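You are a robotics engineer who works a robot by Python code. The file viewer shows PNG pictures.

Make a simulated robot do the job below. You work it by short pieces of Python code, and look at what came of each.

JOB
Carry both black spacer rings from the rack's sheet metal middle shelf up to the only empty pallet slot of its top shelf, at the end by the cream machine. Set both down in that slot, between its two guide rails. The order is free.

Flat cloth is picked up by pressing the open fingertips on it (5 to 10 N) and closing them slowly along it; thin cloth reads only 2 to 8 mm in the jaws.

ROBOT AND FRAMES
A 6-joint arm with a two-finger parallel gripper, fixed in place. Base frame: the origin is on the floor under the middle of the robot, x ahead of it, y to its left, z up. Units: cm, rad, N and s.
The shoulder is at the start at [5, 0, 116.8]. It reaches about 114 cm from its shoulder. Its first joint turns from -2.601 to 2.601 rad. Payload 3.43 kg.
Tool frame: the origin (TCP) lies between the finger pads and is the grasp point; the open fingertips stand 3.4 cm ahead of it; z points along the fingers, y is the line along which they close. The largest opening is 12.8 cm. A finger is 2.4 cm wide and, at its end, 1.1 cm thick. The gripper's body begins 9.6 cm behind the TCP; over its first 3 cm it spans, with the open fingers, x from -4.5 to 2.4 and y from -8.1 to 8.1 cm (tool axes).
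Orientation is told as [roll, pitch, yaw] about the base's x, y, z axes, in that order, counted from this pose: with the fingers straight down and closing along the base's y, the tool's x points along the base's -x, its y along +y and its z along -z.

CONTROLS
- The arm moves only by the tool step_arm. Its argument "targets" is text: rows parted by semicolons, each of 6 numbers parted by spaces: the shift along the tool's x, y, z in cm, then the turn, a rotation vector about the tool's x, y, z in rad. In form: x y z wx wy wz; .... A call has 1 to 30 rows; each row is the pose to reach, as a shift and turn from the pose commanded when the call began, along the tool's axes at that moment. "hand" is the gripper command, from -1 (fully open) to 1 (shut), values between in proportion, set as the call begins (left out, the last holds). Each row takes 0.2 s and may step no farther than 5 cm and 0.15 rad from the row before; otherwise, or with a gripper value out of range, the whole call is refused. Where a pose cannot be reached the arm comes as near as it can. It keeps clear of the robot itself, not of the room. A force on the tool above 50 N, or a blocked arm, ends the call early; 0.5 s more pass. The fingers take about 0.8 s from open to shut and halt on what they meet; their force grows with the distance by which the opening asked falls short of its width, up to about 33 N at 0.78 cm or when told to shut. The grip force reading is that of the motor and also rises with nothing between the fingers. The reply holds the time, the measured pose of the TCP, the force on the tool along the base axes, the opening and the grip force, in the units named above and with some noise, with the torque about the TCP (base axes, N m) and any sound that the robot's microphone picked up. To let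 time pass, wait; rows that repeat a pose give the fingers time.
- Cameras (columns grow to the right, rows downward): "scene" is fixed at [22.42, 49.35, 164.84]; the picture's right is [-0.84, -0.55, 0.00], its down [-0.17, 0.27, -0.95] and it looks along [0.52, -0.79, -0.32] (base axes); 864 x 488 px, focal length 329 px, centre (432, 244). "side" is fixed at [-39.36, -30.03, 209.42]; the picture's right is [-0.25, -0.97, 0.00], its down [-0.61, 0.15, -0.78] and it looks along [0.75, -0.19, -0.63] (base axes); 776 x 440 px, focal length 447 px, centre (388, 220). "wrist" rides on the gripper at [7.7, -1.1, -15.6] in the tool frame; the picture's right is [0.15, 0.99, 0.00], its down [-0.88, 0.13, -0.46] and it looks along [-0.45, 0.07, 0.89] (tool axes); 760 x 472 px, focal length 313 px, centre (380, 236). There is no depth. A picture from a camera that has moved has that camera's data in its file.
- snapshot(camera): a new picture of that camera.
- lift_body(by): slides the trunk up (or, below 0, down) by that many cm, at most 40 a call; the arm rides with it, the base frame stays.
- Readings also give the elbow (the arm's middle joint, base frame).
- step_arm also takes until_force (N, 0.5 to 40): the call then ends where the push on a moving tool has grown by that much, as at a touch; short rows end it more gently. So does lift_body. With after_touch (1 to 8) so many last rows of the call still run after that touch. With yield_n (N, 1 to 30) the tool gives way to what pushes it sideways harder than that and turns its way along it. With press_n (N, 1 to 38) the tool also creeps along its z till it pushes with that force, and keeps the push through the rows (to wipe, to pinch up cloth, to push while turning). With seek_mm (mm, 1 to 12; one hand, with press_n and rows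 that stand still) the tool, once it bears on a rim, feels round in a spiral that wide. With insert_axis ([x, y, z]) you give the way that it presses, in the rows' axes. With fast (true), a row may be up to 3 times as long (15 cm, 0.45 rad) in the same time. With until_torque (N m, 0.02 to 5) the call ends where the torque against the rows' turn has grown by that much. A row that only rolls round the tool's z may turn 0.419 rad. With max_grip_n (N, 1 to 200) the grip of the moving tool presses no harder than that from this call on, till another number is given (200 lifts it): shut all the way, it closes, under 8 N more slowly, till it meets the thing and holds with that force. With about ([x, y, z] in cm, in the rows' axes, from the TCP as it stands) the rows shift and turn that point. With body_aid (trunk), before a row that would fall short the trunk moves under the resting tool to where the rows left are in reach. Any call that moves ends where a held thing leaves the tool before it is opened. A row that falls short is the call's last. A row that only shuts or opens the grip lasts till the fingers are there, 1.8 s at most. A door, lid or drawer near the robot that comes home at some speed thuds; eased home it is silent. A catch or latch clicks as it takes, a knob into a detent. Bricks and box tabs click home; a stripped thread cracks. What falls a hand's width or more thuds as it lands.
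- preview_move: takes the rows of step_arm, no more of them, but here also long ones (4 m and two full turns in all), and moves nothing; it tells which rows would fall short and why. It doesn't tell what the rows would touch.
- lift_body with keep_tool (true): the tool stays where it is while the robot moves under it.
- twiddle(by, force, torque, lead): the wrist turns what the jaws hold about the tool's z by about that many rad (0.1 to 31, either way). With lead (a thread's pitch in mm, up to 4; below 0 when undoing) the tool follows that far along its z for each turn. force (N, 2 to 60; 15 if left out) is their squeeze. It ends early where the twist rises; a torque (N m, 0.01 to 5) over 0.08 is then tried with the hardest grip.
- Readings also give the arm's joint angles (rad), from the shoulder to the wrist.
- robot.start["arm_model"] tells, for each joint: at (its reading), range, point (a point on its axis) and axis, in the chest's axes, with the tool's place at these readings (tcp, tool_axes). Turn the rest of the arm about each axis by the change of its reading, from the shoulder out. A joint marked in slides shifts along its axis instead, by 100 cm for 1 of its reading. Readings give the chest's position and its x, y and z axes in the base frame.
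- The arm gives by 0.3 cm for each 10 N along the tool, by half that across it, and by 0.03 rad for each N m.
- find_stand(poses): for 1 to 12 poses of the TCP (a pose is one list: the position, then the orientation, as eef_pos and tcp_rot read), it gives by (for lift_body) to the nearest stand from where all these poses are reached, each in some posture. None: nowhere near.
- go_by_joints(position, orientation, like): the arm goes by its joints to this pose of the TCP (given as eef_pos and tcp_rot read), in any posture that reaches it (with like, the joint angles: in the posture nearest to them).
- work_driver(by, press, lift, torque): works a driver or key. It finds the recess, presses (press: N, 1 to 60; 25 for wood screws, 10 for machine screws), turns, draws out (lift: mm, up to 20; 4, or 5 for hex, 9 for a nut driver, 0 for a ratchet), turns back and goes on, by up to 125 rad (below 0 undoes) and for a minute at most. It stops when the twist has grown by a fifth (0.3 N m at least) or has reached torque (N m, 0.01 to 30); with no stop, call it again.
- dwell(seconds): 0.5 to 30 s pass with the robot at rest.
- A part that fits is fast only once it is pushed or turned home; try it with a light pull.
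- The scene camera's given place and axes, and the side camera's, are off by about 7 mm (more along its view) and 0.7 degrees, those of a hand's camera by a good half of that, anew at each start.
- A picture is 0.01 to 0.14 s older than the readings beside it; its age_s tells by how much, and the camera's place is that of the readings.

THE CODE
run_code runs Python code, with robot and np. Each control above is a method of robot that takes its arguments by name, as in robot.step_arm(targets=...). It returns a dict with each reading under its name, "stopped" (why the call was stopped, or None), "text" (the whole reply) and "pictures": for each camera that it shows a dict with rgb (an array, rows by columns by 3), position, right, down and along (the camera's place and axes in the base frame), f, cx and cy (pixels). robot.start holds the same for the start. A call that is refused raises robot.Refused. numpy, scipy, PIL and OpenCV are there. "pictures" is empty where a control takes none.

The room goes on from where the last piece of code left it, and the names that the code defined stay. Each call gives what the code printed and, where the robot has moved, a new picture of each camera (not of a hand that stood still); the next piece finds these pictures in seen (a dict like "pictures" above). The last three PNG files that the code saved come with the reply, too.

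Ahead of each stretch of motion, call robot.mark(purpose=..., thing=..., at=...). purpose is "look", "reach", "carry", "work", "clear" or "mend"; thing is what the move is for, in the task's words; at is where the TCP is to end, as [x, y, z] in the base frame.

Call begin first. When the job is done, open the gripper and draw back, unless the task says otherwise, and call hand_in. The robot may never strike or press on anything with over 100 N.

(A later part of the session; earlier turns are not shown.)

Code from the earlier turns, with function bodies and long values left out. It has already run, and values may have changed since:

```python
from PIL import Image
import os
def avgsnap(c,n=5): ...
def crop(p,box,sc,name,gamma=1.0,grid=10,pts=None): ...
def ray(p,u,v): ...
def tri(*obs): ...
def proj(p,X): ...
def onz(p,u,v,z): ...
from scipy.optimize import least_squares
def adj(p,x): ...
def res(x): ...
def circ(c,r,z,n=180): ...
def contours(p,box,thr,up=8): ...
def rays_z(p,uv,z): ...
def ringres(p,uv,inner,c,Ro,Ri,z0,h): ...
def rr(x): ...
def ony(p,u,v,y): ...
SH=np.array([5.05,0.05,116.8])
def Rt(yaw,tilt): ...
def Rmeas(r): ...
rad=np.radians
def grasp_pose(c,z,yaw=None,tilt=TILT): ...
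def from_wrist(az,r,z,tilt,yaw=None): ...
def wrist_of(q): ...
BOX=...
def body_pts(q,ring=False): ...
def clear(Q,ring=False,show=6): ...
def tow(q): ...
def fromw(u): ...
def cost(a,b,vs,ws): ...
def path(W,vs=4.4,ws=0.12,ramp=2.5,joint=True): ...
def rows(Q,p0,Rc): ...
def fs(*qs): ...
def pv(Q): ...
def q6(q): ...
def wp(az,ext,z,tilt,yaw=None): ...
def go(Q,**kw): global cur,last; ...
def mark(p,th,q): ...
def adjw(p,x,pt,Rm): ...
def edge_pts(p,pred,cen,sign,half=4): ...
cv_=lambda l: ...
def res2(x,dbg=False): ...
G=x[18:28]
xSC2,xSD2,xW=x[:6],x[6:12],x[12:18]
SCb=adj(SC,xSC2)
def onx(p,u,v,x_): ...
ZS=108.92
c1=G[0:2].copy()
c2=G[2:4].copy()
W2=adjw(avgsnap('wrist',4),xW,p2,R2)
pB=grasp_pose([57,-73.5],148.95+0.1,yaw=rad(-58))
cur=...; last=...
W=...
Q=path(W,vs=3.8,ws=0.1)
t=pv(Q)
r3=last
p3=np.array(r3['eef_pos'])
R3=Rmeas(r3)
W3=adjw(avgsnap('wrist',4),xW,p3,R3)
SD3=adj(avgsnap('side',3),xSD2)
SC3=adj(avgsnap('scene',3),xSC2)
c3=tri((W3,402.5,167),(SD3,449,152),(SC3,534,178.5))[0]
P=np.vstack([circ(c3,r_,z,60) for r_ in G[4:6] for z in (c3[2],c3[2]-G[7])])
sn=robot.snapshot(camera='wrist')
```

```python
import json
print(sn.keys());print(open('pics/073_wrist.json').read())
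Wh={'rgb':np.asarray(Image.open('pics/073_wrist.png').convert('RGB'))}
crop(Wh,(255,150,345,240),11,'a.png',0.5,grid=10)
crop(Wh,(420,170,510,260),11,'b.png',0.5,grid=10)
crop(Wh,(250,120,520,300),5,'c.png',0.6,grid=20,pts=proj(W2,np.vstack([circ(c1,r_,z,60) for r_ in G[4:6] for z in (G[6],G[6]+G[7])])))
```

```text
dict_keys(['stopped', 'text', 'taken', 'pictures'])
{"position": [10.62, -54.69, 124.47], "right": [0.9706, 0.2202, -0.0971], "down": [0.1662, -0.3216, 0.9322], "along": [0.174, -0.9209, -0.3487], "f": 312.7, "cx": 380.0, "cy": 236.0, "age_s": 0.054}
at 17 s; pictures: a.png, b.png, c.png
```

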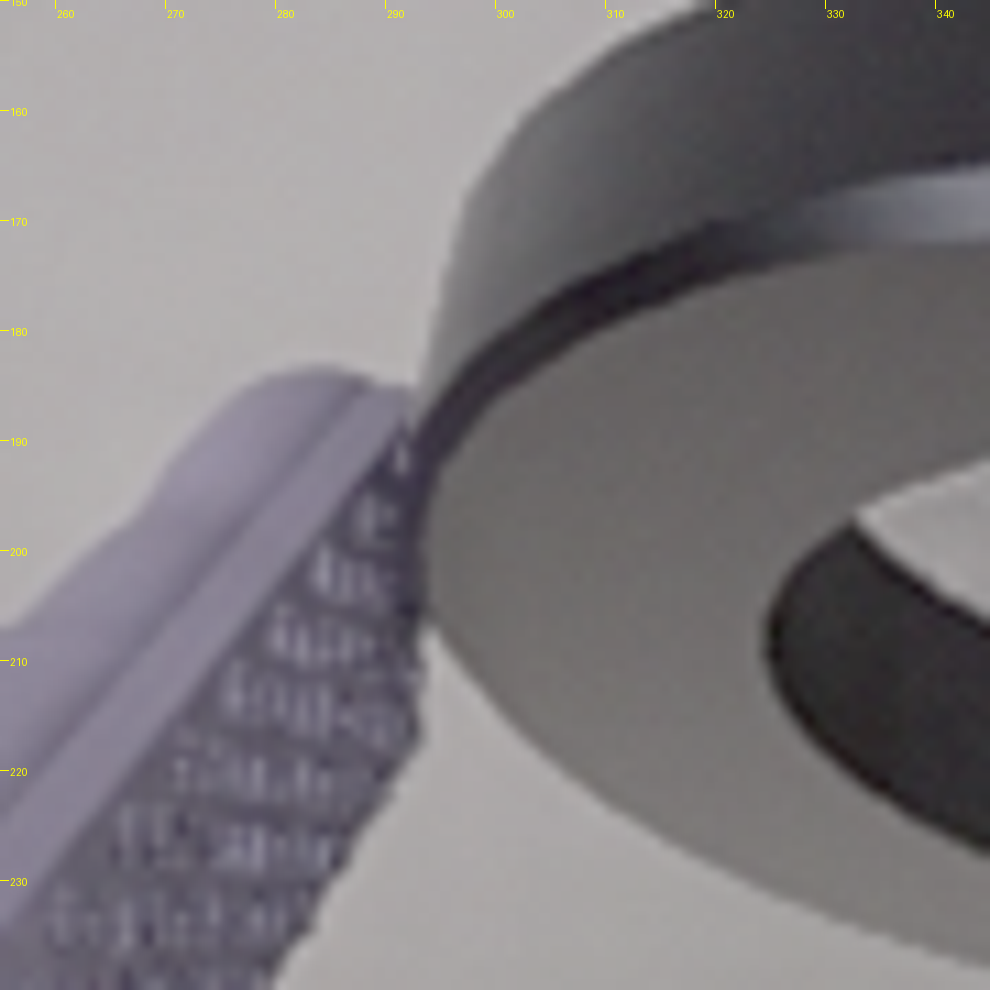

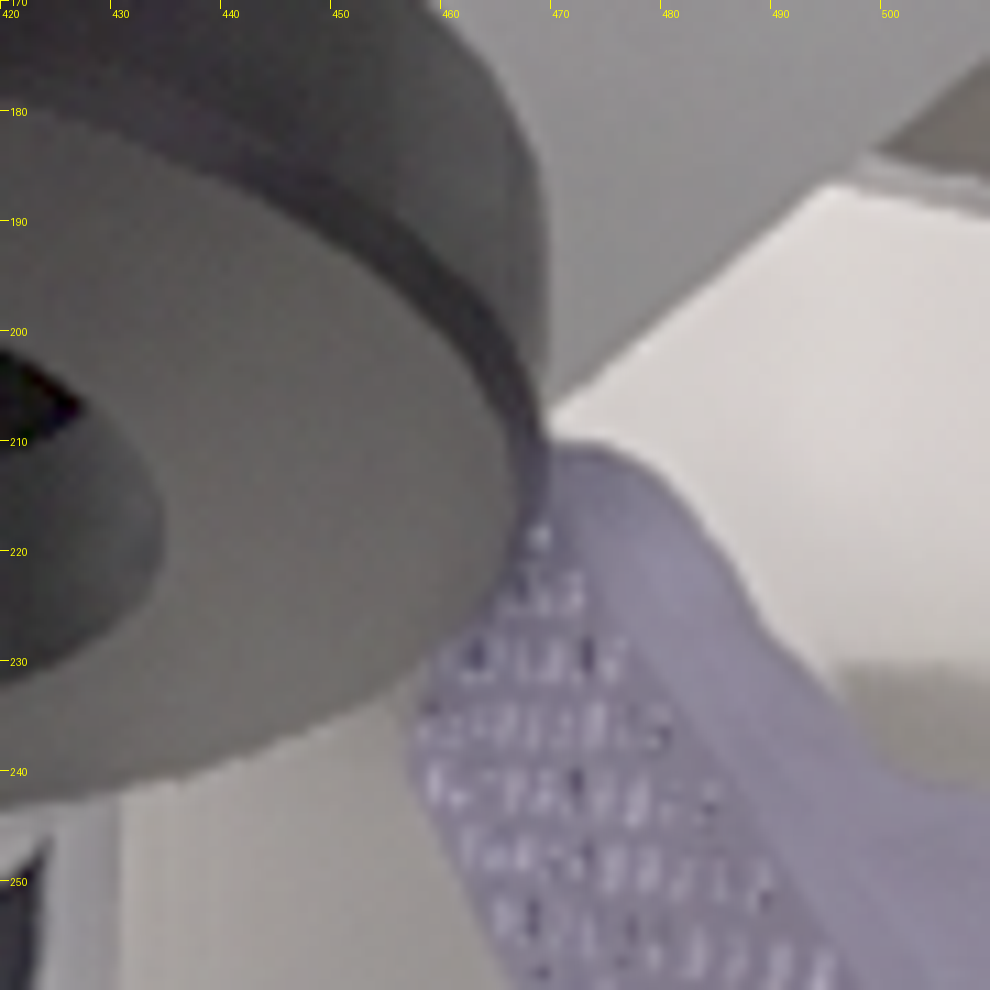

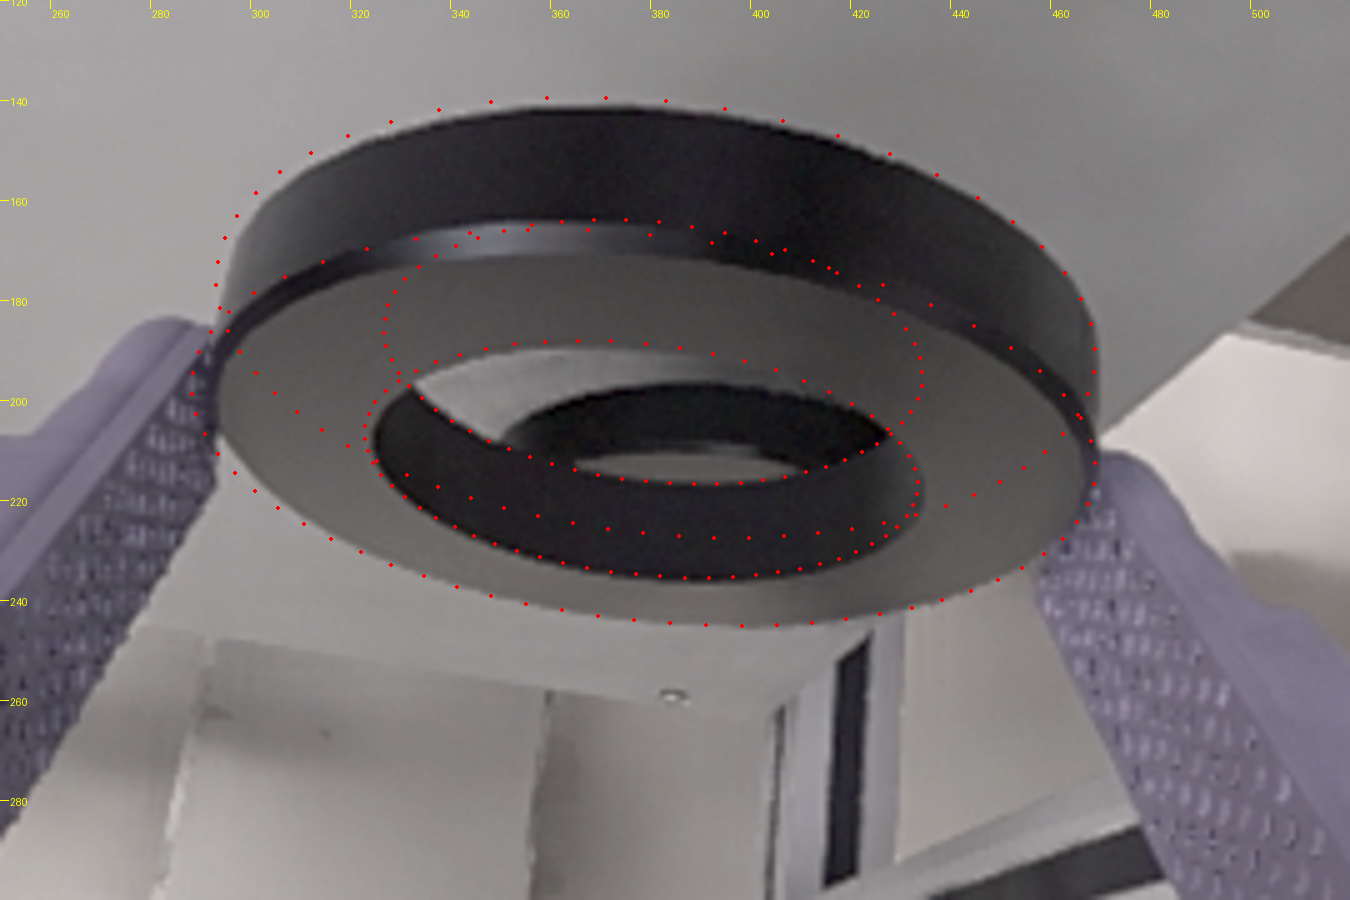

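```python
def fit_ring(w,it,ib,ob,x0,fixz=None):
    def f(x):
        z=x[2] if fixz is None else fixz
        return np.concatenate([np.linalg.norm(rays_z(w,uv,zz)-x[:2],axis=1)-R_ for uv,zz,R_ in((it,z+G[7],G[5]),(ib,z,G[5]),(ob,z,G[4]))])
    o=least_squares(f,x0);return o.x.round(2),f(o.x).std()
cv_=lambda l:np.array(l)/5+[290,70]
print(fit_ring(W3,cv_([(540,345),(400,370),(700,370),(800,432),(283,490),(330,580),(460,637),(650,653),(780,612),(845,515)]),cv_([(360,480),(460,537),(600,559),(720,540),(800,495)]),cv_([(540,81),(400,100),(270,150),(700,98),(850,155),(950,225)]),[57,-72,149]))
cB=np.array([57.3,-72.3])
TILT=rad(21);CORN=np.array([1.14,0,3.4])+Rt(0,TILT).T@[0.75,0,0]
BOX['P4']=(27.5,70,-104,-59,116,124)
g2=grasp_pose(c2,ZS,yaw=rad(-50),tilt=TILT)
pA=grasp_pose([43.2,-71.5],149.2,yaw=rad(-60),tilt=rad(24))
for q in(g2,g2+[0,0,1.2,0,0],pA,pA+[0,0,2,0,0]):
    print(q.round(2),tow(q).round(2),round(q6(q),3));clear([q],True,7)
print('finger to ring 1',min(np.linalg.norm(p[:2]-cB)-5.63 for n,p,r_ in body_pts(pA) if p[2]<152))
pre2=grasp_pose(c2+np.array([-0.643,0.766])*2.0,ZS+2.6,yaw=rad(-50),tilt=rad(29))
out=pB+[-1.7,11,5.0,0.08,0]
Wb=[cur,out,wp(-47,73.5,173.5,37),wp(-57,57.5,156.5,26.5),wp(-72,53.5,145,15.5),wp(-84,53.8,141.5,25),wp(-86,65,136.8,33,-76),pre2]
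Q=path(Wb,vs=4.7,ws=0.135);clear(Q,False,10);print(np.round([q6(q) for q in Q],2))
print(pv(Q[:30]))
print(pv([out,wp(-50,74,175,37),pA+[0,6,4,0,0.1],pA+[0,1,2,0,0.02],pA,pA-[0,0,0.5,0,0]]))
```

```text
(array([ 57.17, -71.93, 148.84]), np.float64(0.08079604972404575))
[ 17.88 -87.58 112.5   -0.87   0.37] [-1.48 82.07 12.91 -0.87  0.37] 1.427
[(('mid', 'ring'), (-0.2, 0)), (('mid', 'finger'), (-0.0, 0)), (('side', 'finger'), (1.7, 0)), (('side', 'body'), (2.8, 0)), (('P4', 'body'), (2.9, 0)), (('top', 'rod'), (3.0, 0)), (('P4', 'finger'), (3.8, 0))]
rows 1 boom 82.1 82.1
[ 17.88 -87.58 113.7   -0.87   0.37] [-1.48 82.26 14.11 -0.87  0.37] 1.441
[(('mid', 'ring'), (1.0, 0)), (('mid', 'finger'), (1.2, 0)), (('side', 'finger'), (1.7, 0)), (('top', 'rod'), (2.0, 0)), (('P4', 'body'), (2.9, 0)), (('P4', 'finger'), (3.3, 0)), (('top', 'boom'), (3.5, 0))]
rows 1 boom 82.3 82.3
[ 42.65 -70.56 152.73  -1.05   0.42] [-1.09 87.48 52.64 -1.05  0.42] 1.798
[(('top', 'ring'), (-0.2, 0)), (('top', 'finger'), (0.2, 0)), (('railA', 'finger'), (2.0, 0)), (('railA', 'ring'), (4.6, 0)), (('P2', 'boom'), (7.0, 0)), (('P2', 'body'), (7.1, 0)), (('railA', 'body'), (7.7, 0))]
rows 1 boom 87.5 87.5
[ 42.65 -70.56 154.73  -1.05   0.42] [-1.09 88.7  54.64 -1.05  0.42] 1.816
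[(('top', 'ring'), (1.8, 0)), (('top', 'finger'), (2.2, 0)), (('railA', 'finger'), (2.5, 0)), (('railA', 'ring'), (4.6, 0)), (('P2', 'body'), (8.0, 0)), (('P2', 'boom'), (8.0, 0)), (('P2', 'finger'), (8.1, 0))]
rows 1 boom 88.7 88.7
finger to ring 1 2.0484697585995946
[(('side', 'finger'), (2.3, 25)), (('top', 'rod'), (2.3, 26)), (('mid', 'finger'), (2.5, 26)), (('top', 'wrist'), (2.8, 20)), (('railB', 'finger'), (2.9, 0)), (('top', 'finger'), (3.2, 0)), (('post', 'finger'), (3.3, 17)), (('top', 'boom'), (3.8, 26)), (('P4', 'finger'), (3.9, 16)), (('post', 'body'), (3.9, 17))]
rows 27 boom 53.5 86.9
[1.44 1.47 1.51 1.55 1.61 1.68 1.73 1.75 1.76 1.76 1.75 1.74 1.74 1.75 1.75 1.73 1.68 1.6  1.49 1.38 1.3  1.24 1.22 1.25 1.29 1.33 1.35]
every row is in reach
every row is in reach
at 17 s; pictures: scene, wrist, side
```

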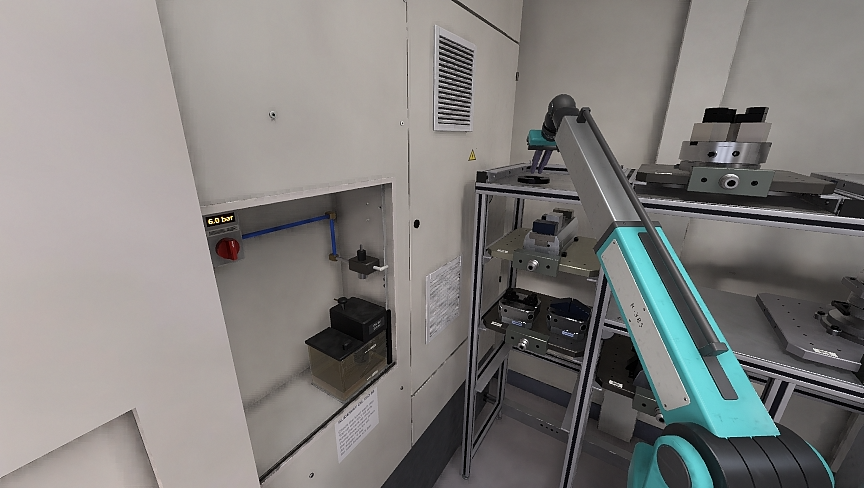

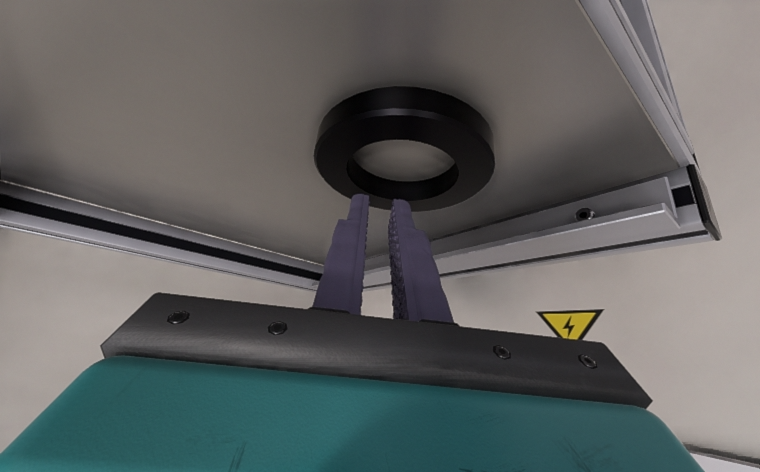

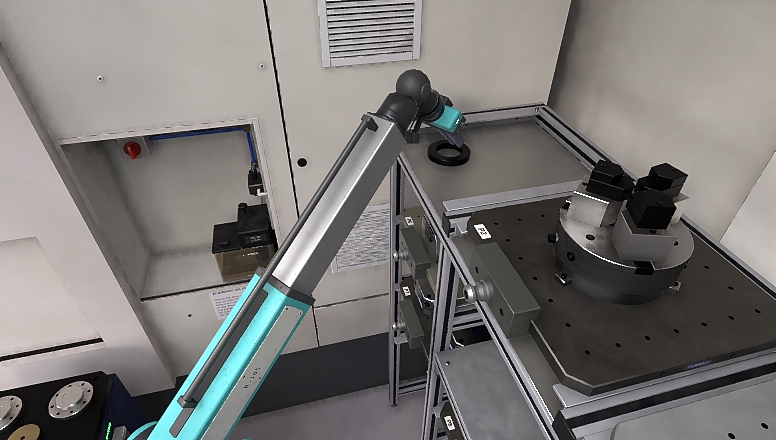

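```python
cB=np.array([57.2,-72.0]);ZT=148.85
print('beam under',ony(SCb,700,217.5,-60),ony(SCb,640,211.5,-60))
Wb=[cur,out,wp(-47,73.5,173.5,37),wp(-57,57.5,156.5,26.5),wp(-72,53.5,145,15),wp(-84,53.8,139.8,25),wp(-86,63,135.8,36,-78),pre2]
Q=path(Wb,vs=4.5,ws=0.125,ramp=3.5);clear(Q,False,10)
t=pv(Q[:30]);print(t)
if t.startswith('every') and len(Q)<=30:
    mark('reach','far black spacer ring',g2)
    r=go(Q,hand=-1)
```

```text
beam under [  8.8 -60.  144.9] [ 22.4 -60.  144.7]
[(('side', 'finger'), (2.3, 27)), (('top', 'rod'), (2.3, 28)), (('mid', 'finger'), (2.5, 28)), (('railB', 'finger'), (2.8, 0)), (('post', 'finger'), (3.0, 18)), (('top', 'finger'), (3.1, 0)), (('post', 'body'), (3.6, 18)), (('top', 'wrist'), (3.8, 28)), (('top', 'boom'), (3.8, 28)), (('P4', 'finger'), (3.9, 17))]
rows 29 boom 53.5 87.0
every row is in reach
time_s: 23.8
eef_pos: [16.46, -85.48, 114.93]
tcp_rot: [0.009, -0.508, -0.877]
force: [0.1, -0.5, 0.8]
moment: [-0.02, 0.0, -0.01]
finger_gap: 12.75
gripper_force: 0.0
joint angles: [1.522, 1.749, 0.0, 0.258, 0.312, -1.346, -0.656]
elbow: [8.3, -66.53, 134.75]
joints allow a turn about the tool's z of: [3.665, -2.269]
trunk travel left (down, up): [-70.1, 0.9]
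chest position: [-0.05, 0.01, 122.53]
chest axes: [[1.0, 0.0, 0.0002], [0.0, 1.0, 0.0], [-0.0002, 0.0, 1.0]]
aim [ 16.284 -85.672 114.942  -0.873   0.506] stopped: None
at 24 s; pictures: scene, wrist, side
```

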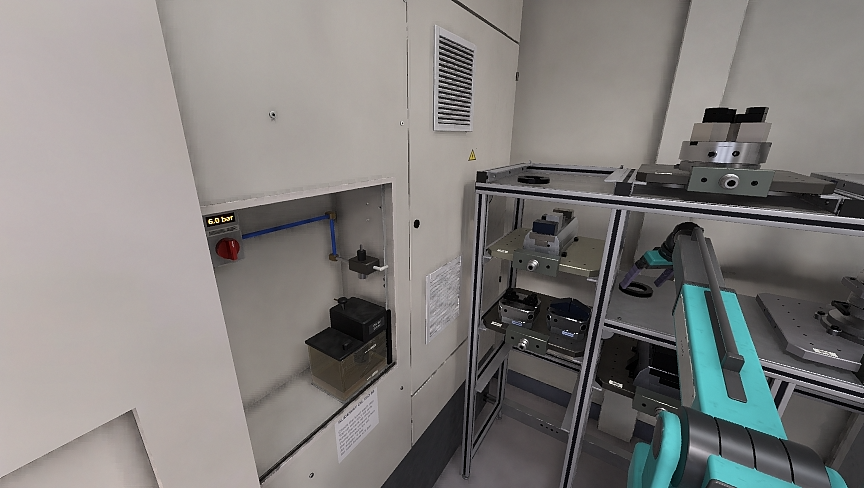

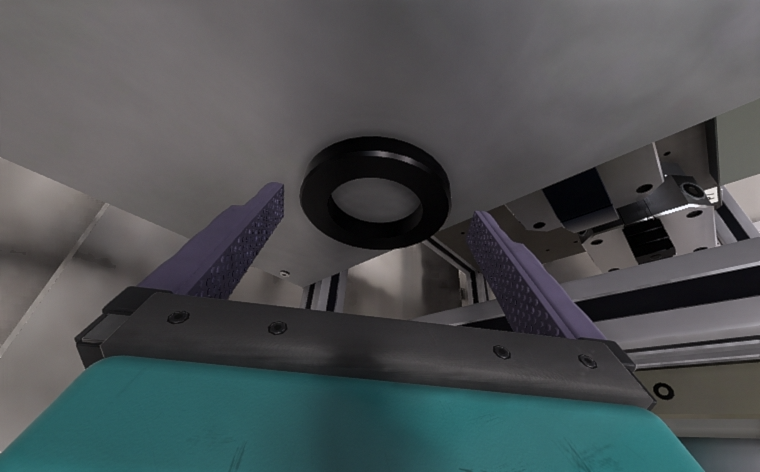

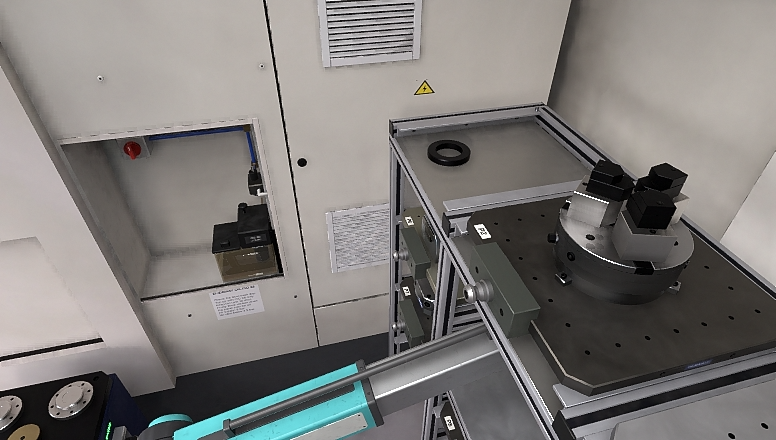

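```python
r4=last;p4=np.array(r4['eef_pos']);R4=Rmeas(r4)
w=avgsnap('wrist',6);print(w['position'],r4['pictures']['wrist']['position'] if r4['pictures'] else None)
print([np.round(robot.snapshot(camera='wrist')['pictures']['wrist']['position'],2) for i in range(3)])
print('expected cam',cur[:3]+Rt(*cur[3:])@[7.73,-1.1,-15.6])
W4=adjw(w,xW,p4,R4)
P=np.vstack([circ(c2,r_,z,60) for r_ in G[4:6] for z in (G[6],G[6]+G[7])])
crop(W4,(280,120,480,270),6,'a.png',0.45,grid=20,pts=proj(W4,P))
E=np.array([[25.4,y,z] for y in np.arange(-104,-64,1.0) for z in(108.92,116.3,120.3)])
crop(W4,(380,60,760,472),3,'b.png',0.6,grid=20,pts=proj(W4,E))
```

```text
[  6.45 -75.43 124.68] None
[array([  6.45, -75.43, 124.68]), array([  6.45, -75.43, 124.68]), array([  6.45, -75.43, 124.68])]
expected cam [  6.2337886  -75.40679319 124.83849921]
at 24 s; pictures: a.png, b.png
```

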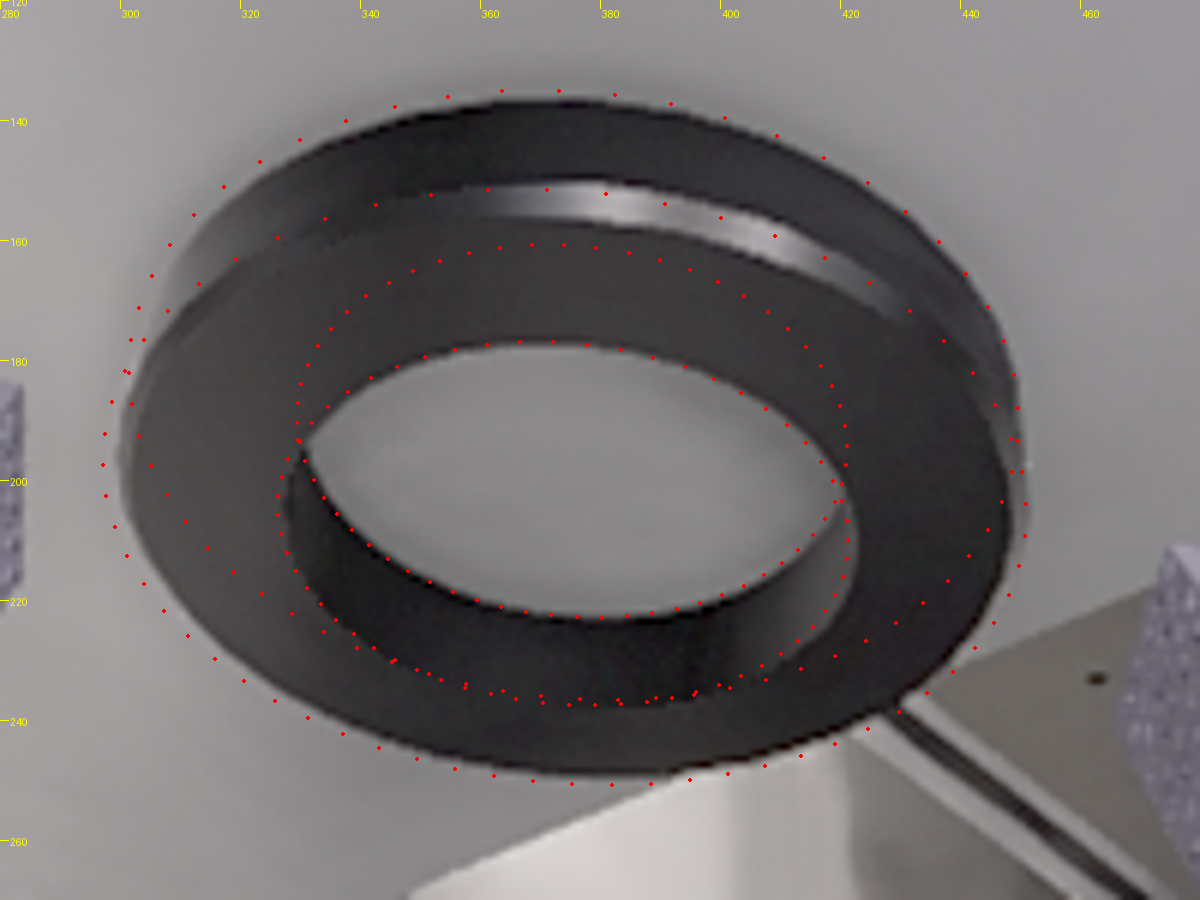

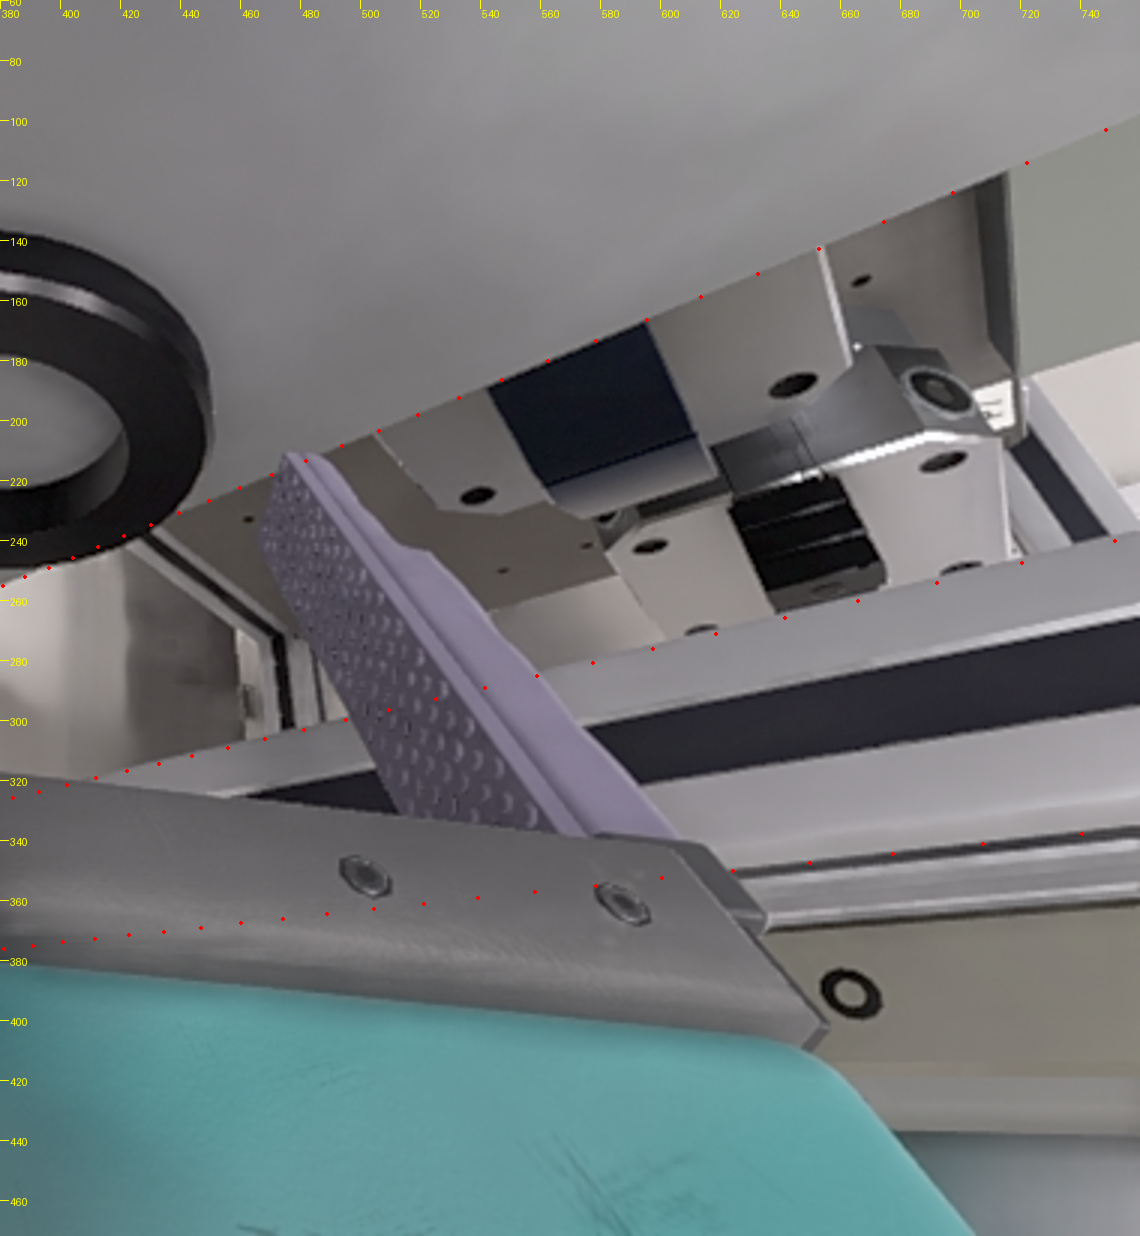

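```python
Q=path([cur,g2+[-0.15,0.2,1.3,0,0.025],g2+[0,0,0.4,0,0]],vs=1.0,ws=0.04,ramp=1.2,joint=False)+[g2+[0,0,z,0,0] for z in np.arange(0.28,-0.5,-0.1)]
clear(Q);print(pv(Q))
r=go(Q,until_force=3)
```

```text
[(('mid', 'finger'), (-0.4, 13)), (('side', 'finger'), (1.7, 2)), (('top', 'rod'), (1.9, 2)), (('side', 'body'), (2.4, 13)), (('P4', 'body'), (2.9, 5)), (('P4', 'finger'), (3.3, 3))]
rows 14 boom 78.3 82.1
every row is in reach
time_s: 27.1
eef_pos: [18.05, -87.58, 112.42]
tcp_rot: [0.002, -0.367, -0.87]
force: [0.9, -0.1, 1.5]
moment: [-0.03, 0.01, 0.02]
finger_gap: 12.75
gripper_force: 0.1
joint angles: [1.48, 1.726, 0.0, 0.302, 0.209, -1.426, -0.607]
elbow: [11.36, -70.78, 133.49]
joints allow a turn about the tool's z of: [3.491, -2.269]
trunk travel left (down, up): [-70.1, 0.9]
chest position: [-0.04, 0.01, 122.53]
chest axes: [[1.0, 0.0, 0.0002], [0.0, 1.0, 0.0], [-0.0002, 0.0, 1.0]]
stopped in row 12: the force on the tool changed by as much as was asked; the commanded pose now lies on the row's line, as far along as the tool got
aim [ 17.884 -87.58  112.083  -0.873   0.367] stopped: stopped in row 12: the force on the tool changed by as much as was asked; the commanded pose now lies on the row's line, as far along as the tool got
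at 27 s; pictures: scene, wrist, side
```

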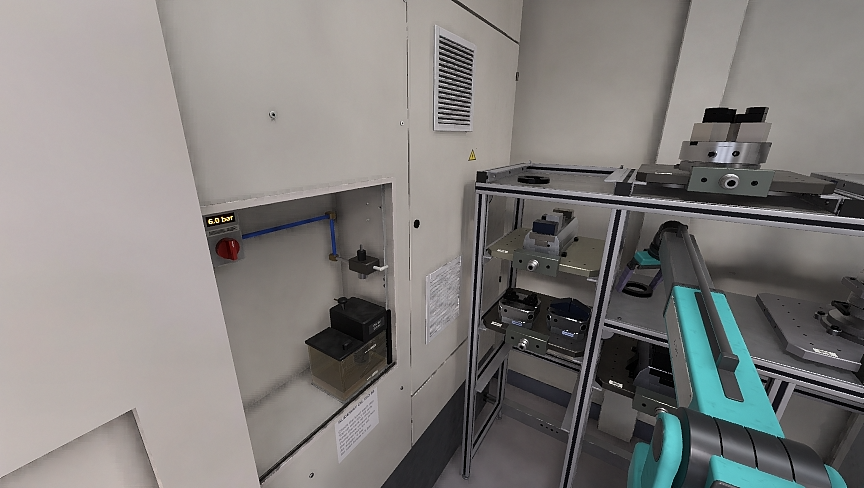

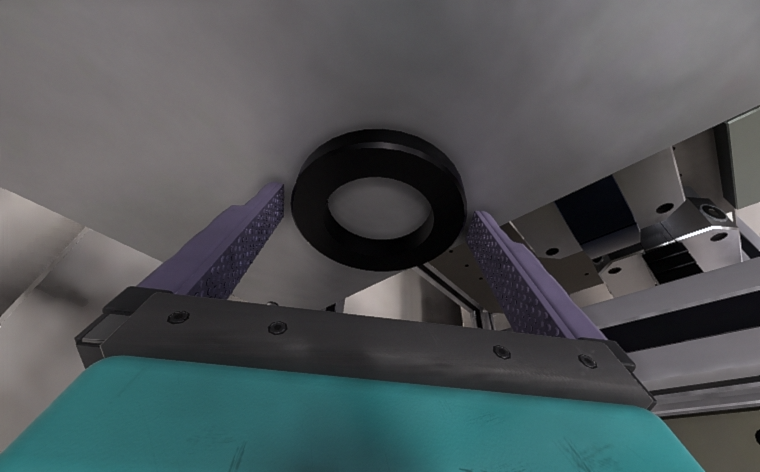

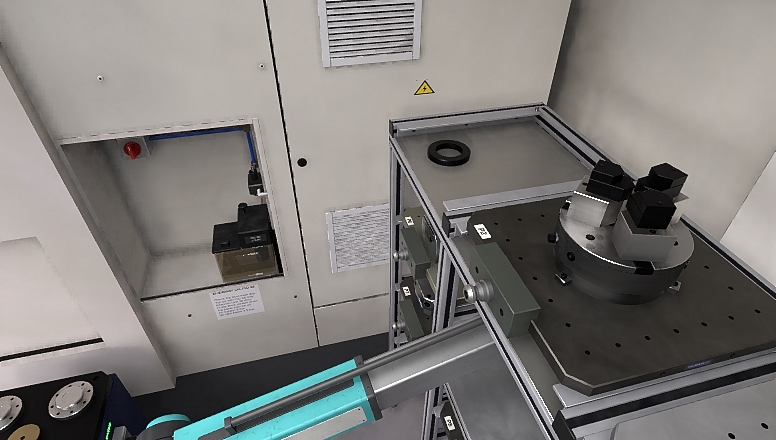

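```python
cur=np.r_[18.0,-87.55,112.42,g2[3],g2[4]]
r=go([cur],hand=1)
Wg=avgsnap('wrist',4)
crop(Wg,(250,110,520,290),5,'a.png',0.5,grid=20)
gz=cur.copy()
chk=wp(-84,57,138,25,-80)
Wo=[cur,cur+[-0.3,0.3,1.1,0,0.01],wp(-86,74,136.3,28,-60),wp(-85.5,64,136.6,28,-73),chk]
Qo=path(Wo,vs=2.8,ws=0.07,ramp=3.5);clear(Qo[2:],True,8);print(np.array(Qo).round(2))
Wc=[chk,wp(-81,53.5,149,20),wp(-71,53.5,157,29.5),wp(-58,62,166.5,34.5),wp(-49,78,178,35),pA+[4.5,11.5,4,0.13,0.115],pA+[0.3,1,1.3,0,0.02]]
Qc=path(Wc,vs=3.6,ws=0.085,ramp=3.5);clear(Qc[:-4],True,8);clear(Qc,True,5);print(np.round([q6(q) for q in Qc],2));print(np.round([np.arcsin(tow(q)[2]/tow(q)[1]) for q in Qc],2));print(np.array(Qc).round(2))
```

```text
time_s: 28.2
eef_pos: [17.91, -87.45, 112.38]
tcp_rot: [-0.001, -0.367, -0.873]
force: [-1.5, -2.0, 1.4]
mean force: [-0.09, -0.77, 0.5]
moment: [-0.01, 0.02, -0.01]
finger_gap: 11.49
gripper_force: 32.8
joint angles: [1.48, 1.728, 0.0, 0.302, 0.209, -1.426, -0.609]
elbow: [11.7, -70.75, 133.86]
joints allow a turn about the tool's z of: [3.491, -2.269]
trunk travel left (down, up): [-70.1, 0.9]
chest position: [-0.06, -0.01, 122.53]
chest axes: [[1.0, 0.0, 0.0004], [0.0, 1.0, 0.0001], [-0.0004, -0.0001, 1.0]]
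aim [ 18.    -87.55  112.42   -0.873   0.367] stopped: None
[(('mid', 'ring'), (1.0, 0)), (('mid', 'finger'), (1.5, 0)), (('side', 'finger'), (1.9, 1)), (('top', 'rod'), (2.3, 0)), (('top', 'wrist'), (3.4, 7)), (('P4', 'finger'), (3.5, 0)), (('top', 'boom'), (3.8, 0)), (('P4', 'body'), (3.9, 0))]
rows 11 boom 57.0 79.0
[[ 17.84 -87.42 113.05  -0.87   0.37]
 [ 17.5  -86.82 113.7   -0.88   0.4 ]
 [ 17.14 -85.88 114.04  -0.92   0.43]
 [ 16.62 -84.55 114.39  -0.98   0.47]
 [ 15.88 -82.58 114.58  -1.05   0.49]
 [ 15.04 -79.96 114.61  -1.12   0.49]
 [ 14.28 -77.31 114.69  -1.18   0.49]
 [ 13.6  -74.65 114.81  -1.25   0.49]
 [ 13.07 -71.96 114.98  -1.3    0.49]
 [ 12.75 -69.24 115.21  -1.34   0.47]
 [ 12.63 -67.01 115.45  -1.37   0.45]
 [ 12.59 -65.57 115.62  -1.39   0.44]
 [ 12.59 -64.91 115.7   -1.4    0.44]]
[(('post', 'ring'), (3.1, 8)), (('top', 'ring'), (3.1, 22)), (('mid', 'ring'), (3.2, 0)), (('mid', 'finger'), (3.7, 0)), (('top', 'finger'), (3.9, 22)), (('top', 'wrist'), (4.0, 1)), (('post', 'finger'), (4.6, 13)), (('side', 'finger'), (4.7, 0))]
rows 23 boom 53.5 82.8
[(('top', 'ring'), (1.0, 26)), (('top', 'finger'), (1.5, 26)), (('railA', 'finger'), (2.4, 26)), (('post', 'ring'), (3.1, 8)), (('mid', 'ring'), (3.2, 0))]
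rows 27 boom 53.5 87.2
[1.43 1.48 1.55 1.63 1.7  1.76 1.76 1.75 1.75 1.76 1.77 1.77 1.76 1.75 1.76 1.77 1.78 1.78 1.77 1.75 1.76 1.78 1.79 1.8  1.8  1.8  1.8 ]
[0.29 0.31 0.36 0.42 0.48 0.54 0.59 0.63 0.67 0.72 0.75 0.77 0.78 0.78 0.79 0.81 0.81 0.82 0.81 0.79 0.77 0.75 0.73 0.71 0.68 0.67 0.66]
[[ 12.49 -64.22 116.21  -1.4    0.43]
 [ 12.34 -62.74 117.34  -1.4    0.4 ]
 [ 12.33 -60.51 119.17  -1.41   0.38]
 [ 12.6  -57.93 121.56  -1.41   0.36]
 [ 13.16 -55.59 124.15  -1.41   0.35]
 [ 14.14 -53.77 126.99  -1.41   0.35]
 [ 16.29 -52.88 129.64  -1.37   0.4 ]
 [ 18.78 -52.17 132.04  -1.32   0.45]
 [ 21.21 -51.1  134.37  -1.26   0.5 ]
 [ 23.33 -49.5  136.7   -1.22   0.53]
 [ 25.87 -48.71 139.01  -1.17   0.55]
 [ 28.68 -48.64 141.14  -1.12   0.57]
 [ 31.57 -48.86 143.17  -1.07   0.59]
 [ 34.43 -49.03 145.25  -1.03   0.6 ]
 [ 37.08 -48.94 147.58  -0.99   0.6 ]
 [ 39.61 -48.9  150.04  -0.95   0.61]
 [ 42.16 -49.   152.5   -0.92   0.61]
 [ 44.79 -49.36 154.83  -0.89   0.61]
 [ 47.56 -50.2  156.84  -0.87   0.61]
 [ 50.27 -52.13 157.85  -0.86   0.61]
 [ 49.71 -55.33 157.42  -0.88   0.58]
 [ 47.66 -58.17 156.88  -0.91   0.54]
 [ 46.16 -61.31 156.31  -0.94   0.51]
 [ 44.84 -64.5  155.54  -0.98   0.48]
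 [ 43.84 -67.09 154.8   -1.01   0.46]
 [ 43.23 -68.78 154.28  -1.04   0.45]
 [ 42.95 -69.56 154.03  -1.05   0.44]]
at 28 s; pictures: scene, wrist, side, a.png
```

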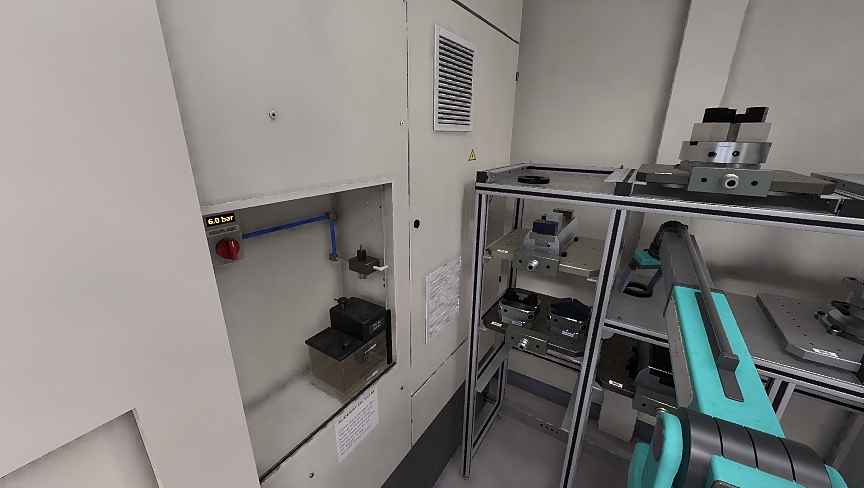

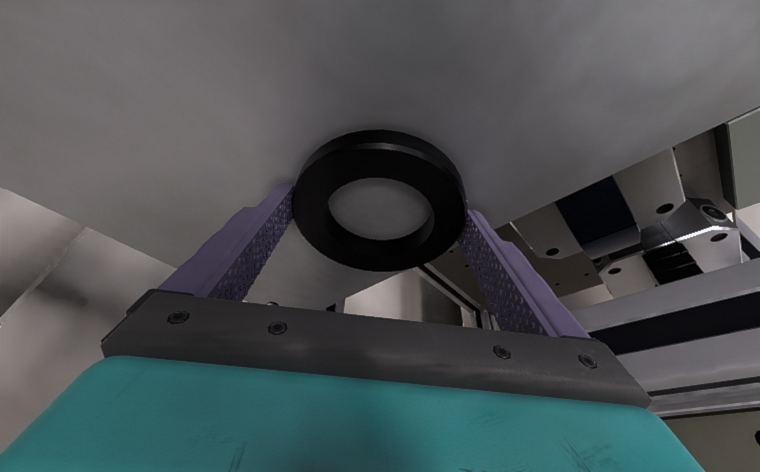

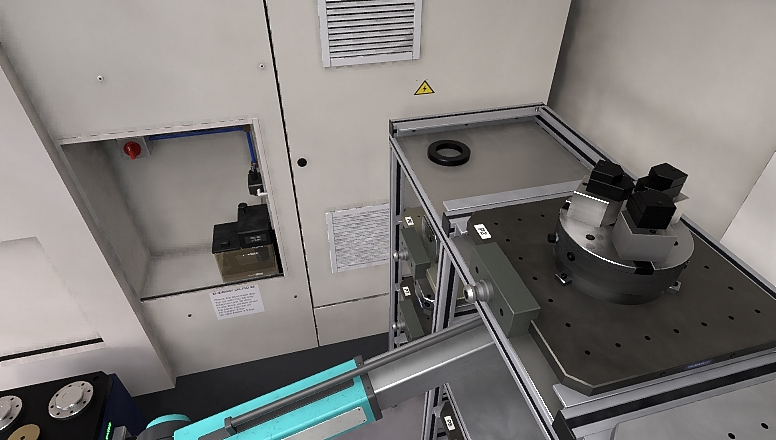

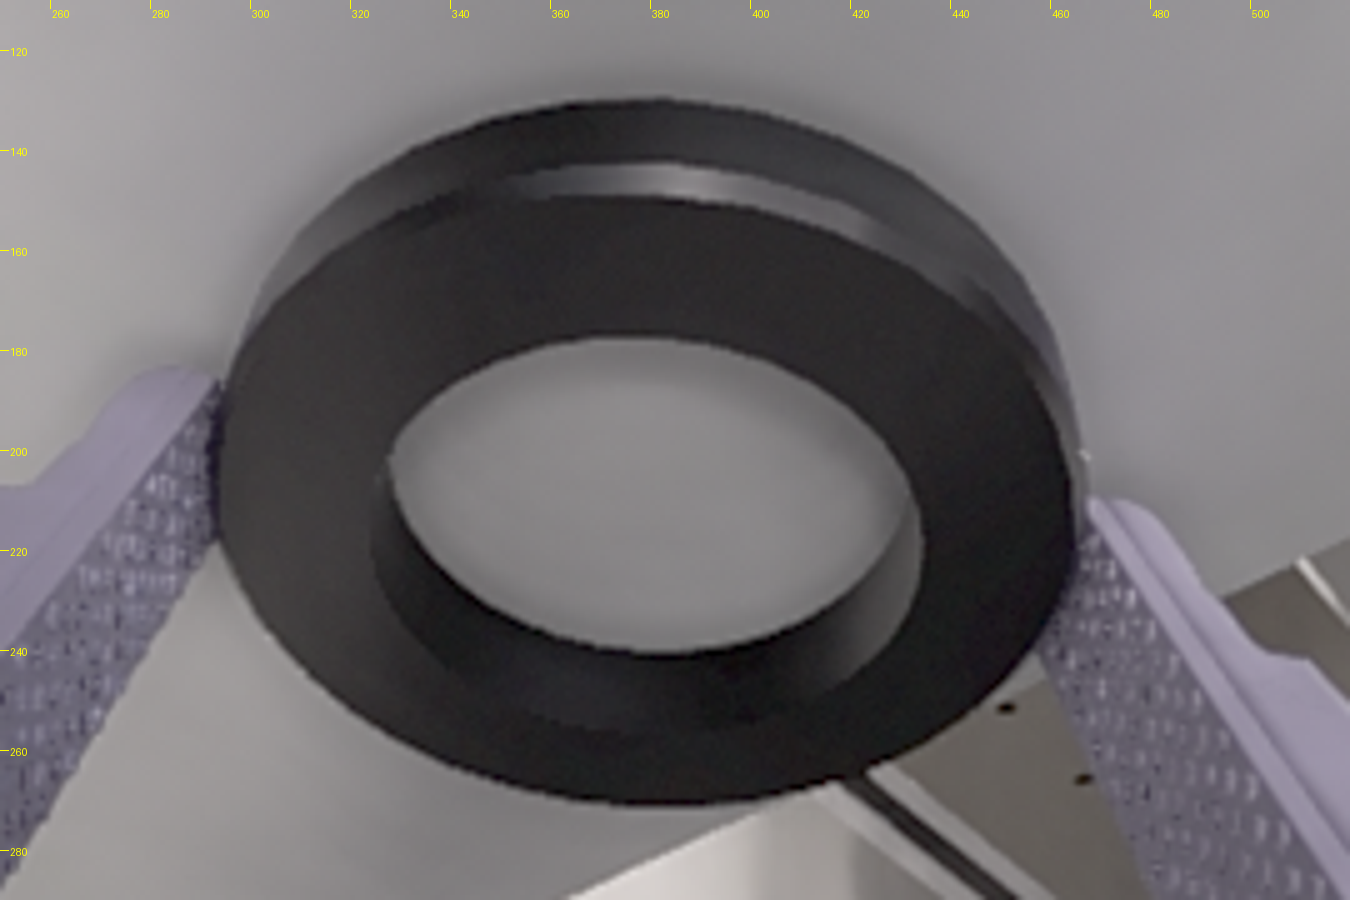

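```python
t=pv(Qo);print(t)
if t.startswith('every'):
    mark('carry','far black spacer ring',pA)
    r=go(Qo)
    Wk=avgsnap('wrist',4)
    ref=np.array([(650,98),(630,336),(660,653),(660,805),(390,460),(1088,490),(400,157),(900,162),(330,695),(980,700)])/5+[250,110]
    crop(Wk,(250,110,520,290),5,'a.png',0.5,grid=20,pts=ref)
```

```text
every row is in reach
time_s: 31.2
eef_pos: [12.59, -64.84, 115.64]
tcp_rot: [0.004, -0.433, -1.398]
force: [-0.8, 0.6, -8.0]
moment: [0.07, 0.01, 0.01]
finger_gap: 11.49
gripper_force: 32.9
joint angles: [1.466, 1.847, 0.0, 0.051, 0.033, -1.414, -0.068]
elbow: [9.81, -45.16, 135.31]
joints allow a turn about the tool's z of: [2.967, -2.793]
trunk travel left (down, up): [-70.1, 0.9]
chest position: [-0.03, -0.02, 122.53]
chest axes: [[1.0, 0.0, 0.0001], [0.0, 1.0, 0.0003], [-0.0001, -0.0003, 1.0]]
aim [ 12.591 -64.907 115.705  -1.396   0.436] stopped: None
at 31 s; pictures: scene, wrist, side, a.png
```

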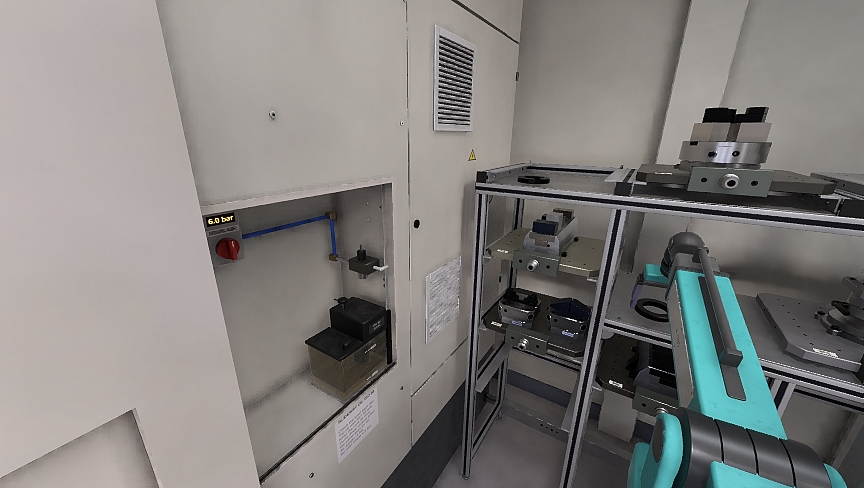

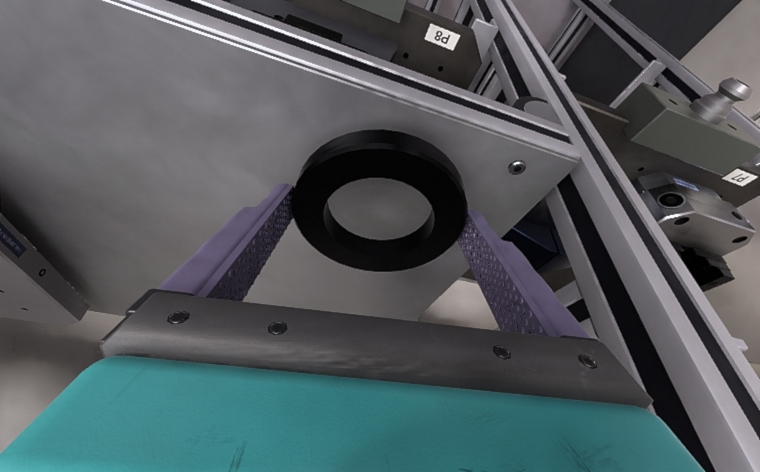

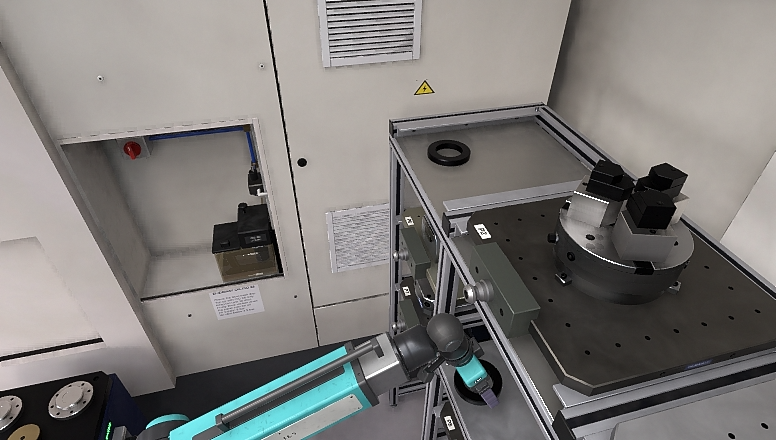

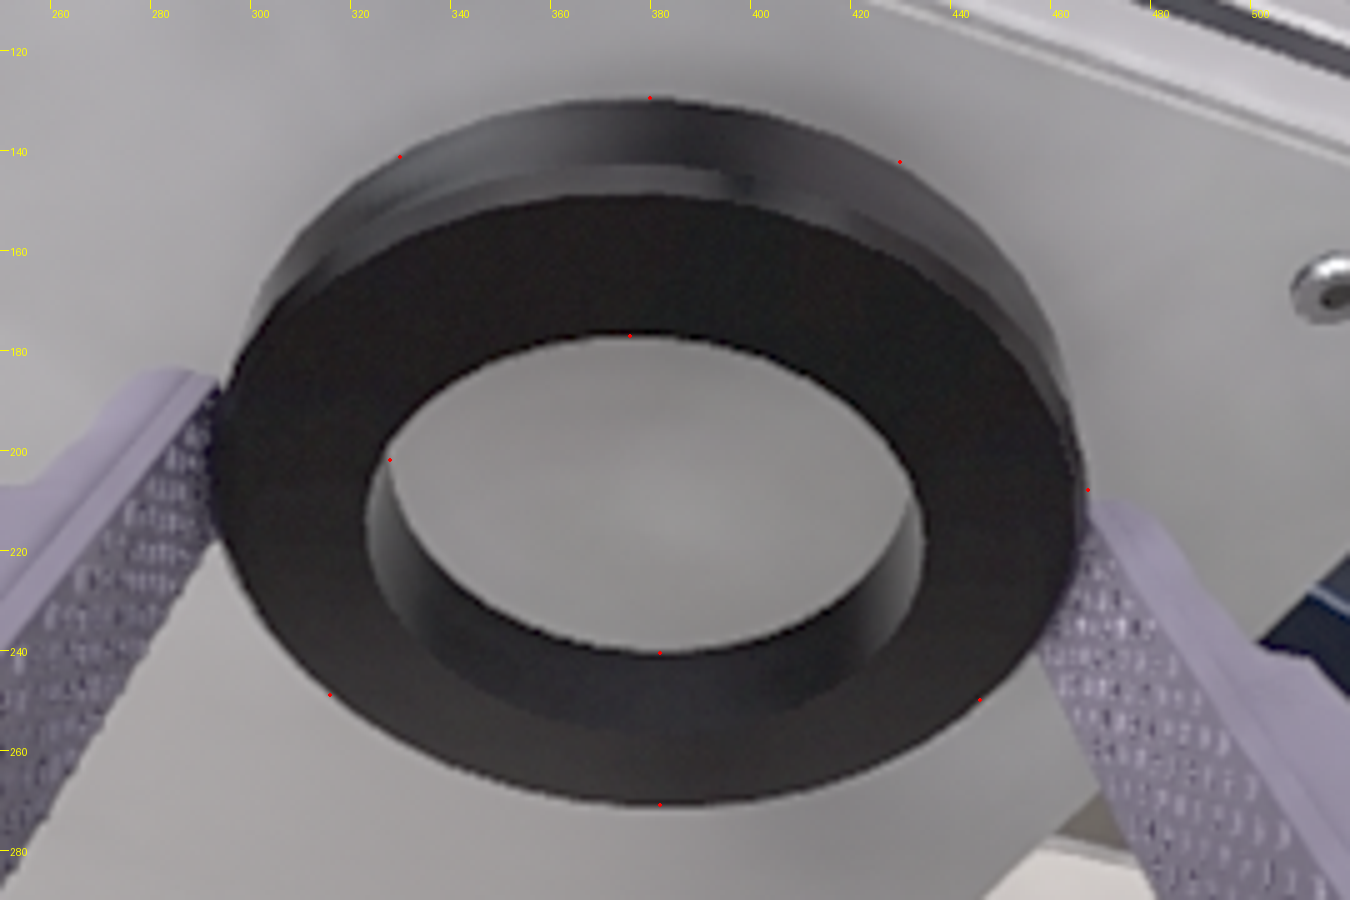

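```python
from scipy.ndimage import gaussian_filter1d
def gp(x_,y_,z_,yaw,t): return grasp_pose([x_,y_],z_,yaw=rad(yaw),tilt=rad(t))
pA=gp(43.2,-72,ZT+0.15,-60,23.8)
Wc=[cur,wp(-81,53.4,149,20),wp(-71,53.4,156.5,28.5),wp(-59,61,165.5,33.5),gp(41.5,-49.3,147.5,-53.5,34.5),gp(46,-51.8,151.8,-51.7,34.5),gp(46.7,-57.5,153.5,-53.5,32.5),gp(45,-64.5,152.5,-57,28.5),pA+[0.2,0.8,1.4,0,0.018]]
Qc=path(Wc,vs=3.2,ws=0.075,ramp=3.5)
A=np.array([cur]+Qc);As=A.copy();As[1:-1]=0.25*A[:-2]+0.5*A[1:-1]+0.25*A[2:];Qc=list(As[1:])
clear(Qc[:-5],True,8);clear(Qc,True,4)
print(np.round([q6(q) for q in Qc],2));print(max(np.arcsin(tow(q)[2]/tow(q)[1]) for q in Qc))
print('acc cm/s2',(np.linalg.norm(np.diff(As[:,:3],2,axis=0),axis=1)/0.04).round(0))
print('to ring1',min(np.linalg.norm(p[:2]-cB)-5.75 for q in Qc for n,p,r_ in body_pts(q,True) if 148<p[2]<152))
t=pv(Qc[:30]);print(t)
```

```text
[(('mid', 'ring'), (3.3, 0)), (('top', 'ring'), (3.3, 23)), (('post', 'ring'), (3.4, 9)), (('mid', 'finger'), (3.8, 0)), (('top', 'wrist'), (4.0, 0)), (('top', 'finger'), (4.0, 23)), (('post', 'finger'), (4.7, 0)), (('side', 'finger'), (4.7, 0))]
rows 24 boom 53.4 81.0
[(('top', 'ring'), (0.9, 28)), (('top', 'finger'), (1.4, 28)), (('railA', 'finger'), (2.3, 28)), (('mid', 'ring'), (3.3, 0))]
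rows 29 boom 53.4 87.7
[1.44 1.48 1.53 1.6  1.66 1.72 1.75 1.76 1.76 1.76 1.77 1.77 1.77 1.77 1.77 1.77 1.78 1.78 1.79 1.78 1.78 1.78 1.78 1.78 1.79 1.8  1.8  1.8  1.8 ]
0.8161792350462275
acc cm/s2 [17. 20. 14.  8. 12. 19. 20.  9.  6.  4. 10. 15.  7.  2.  7.  5.  5. 14. 19. 26. 32. 26. 18.  9.  5. 14. 20. 16.]
to ring1 1.6177721607243836
every row is in reach
at 31 s; pictures: scene, wrist, side
```

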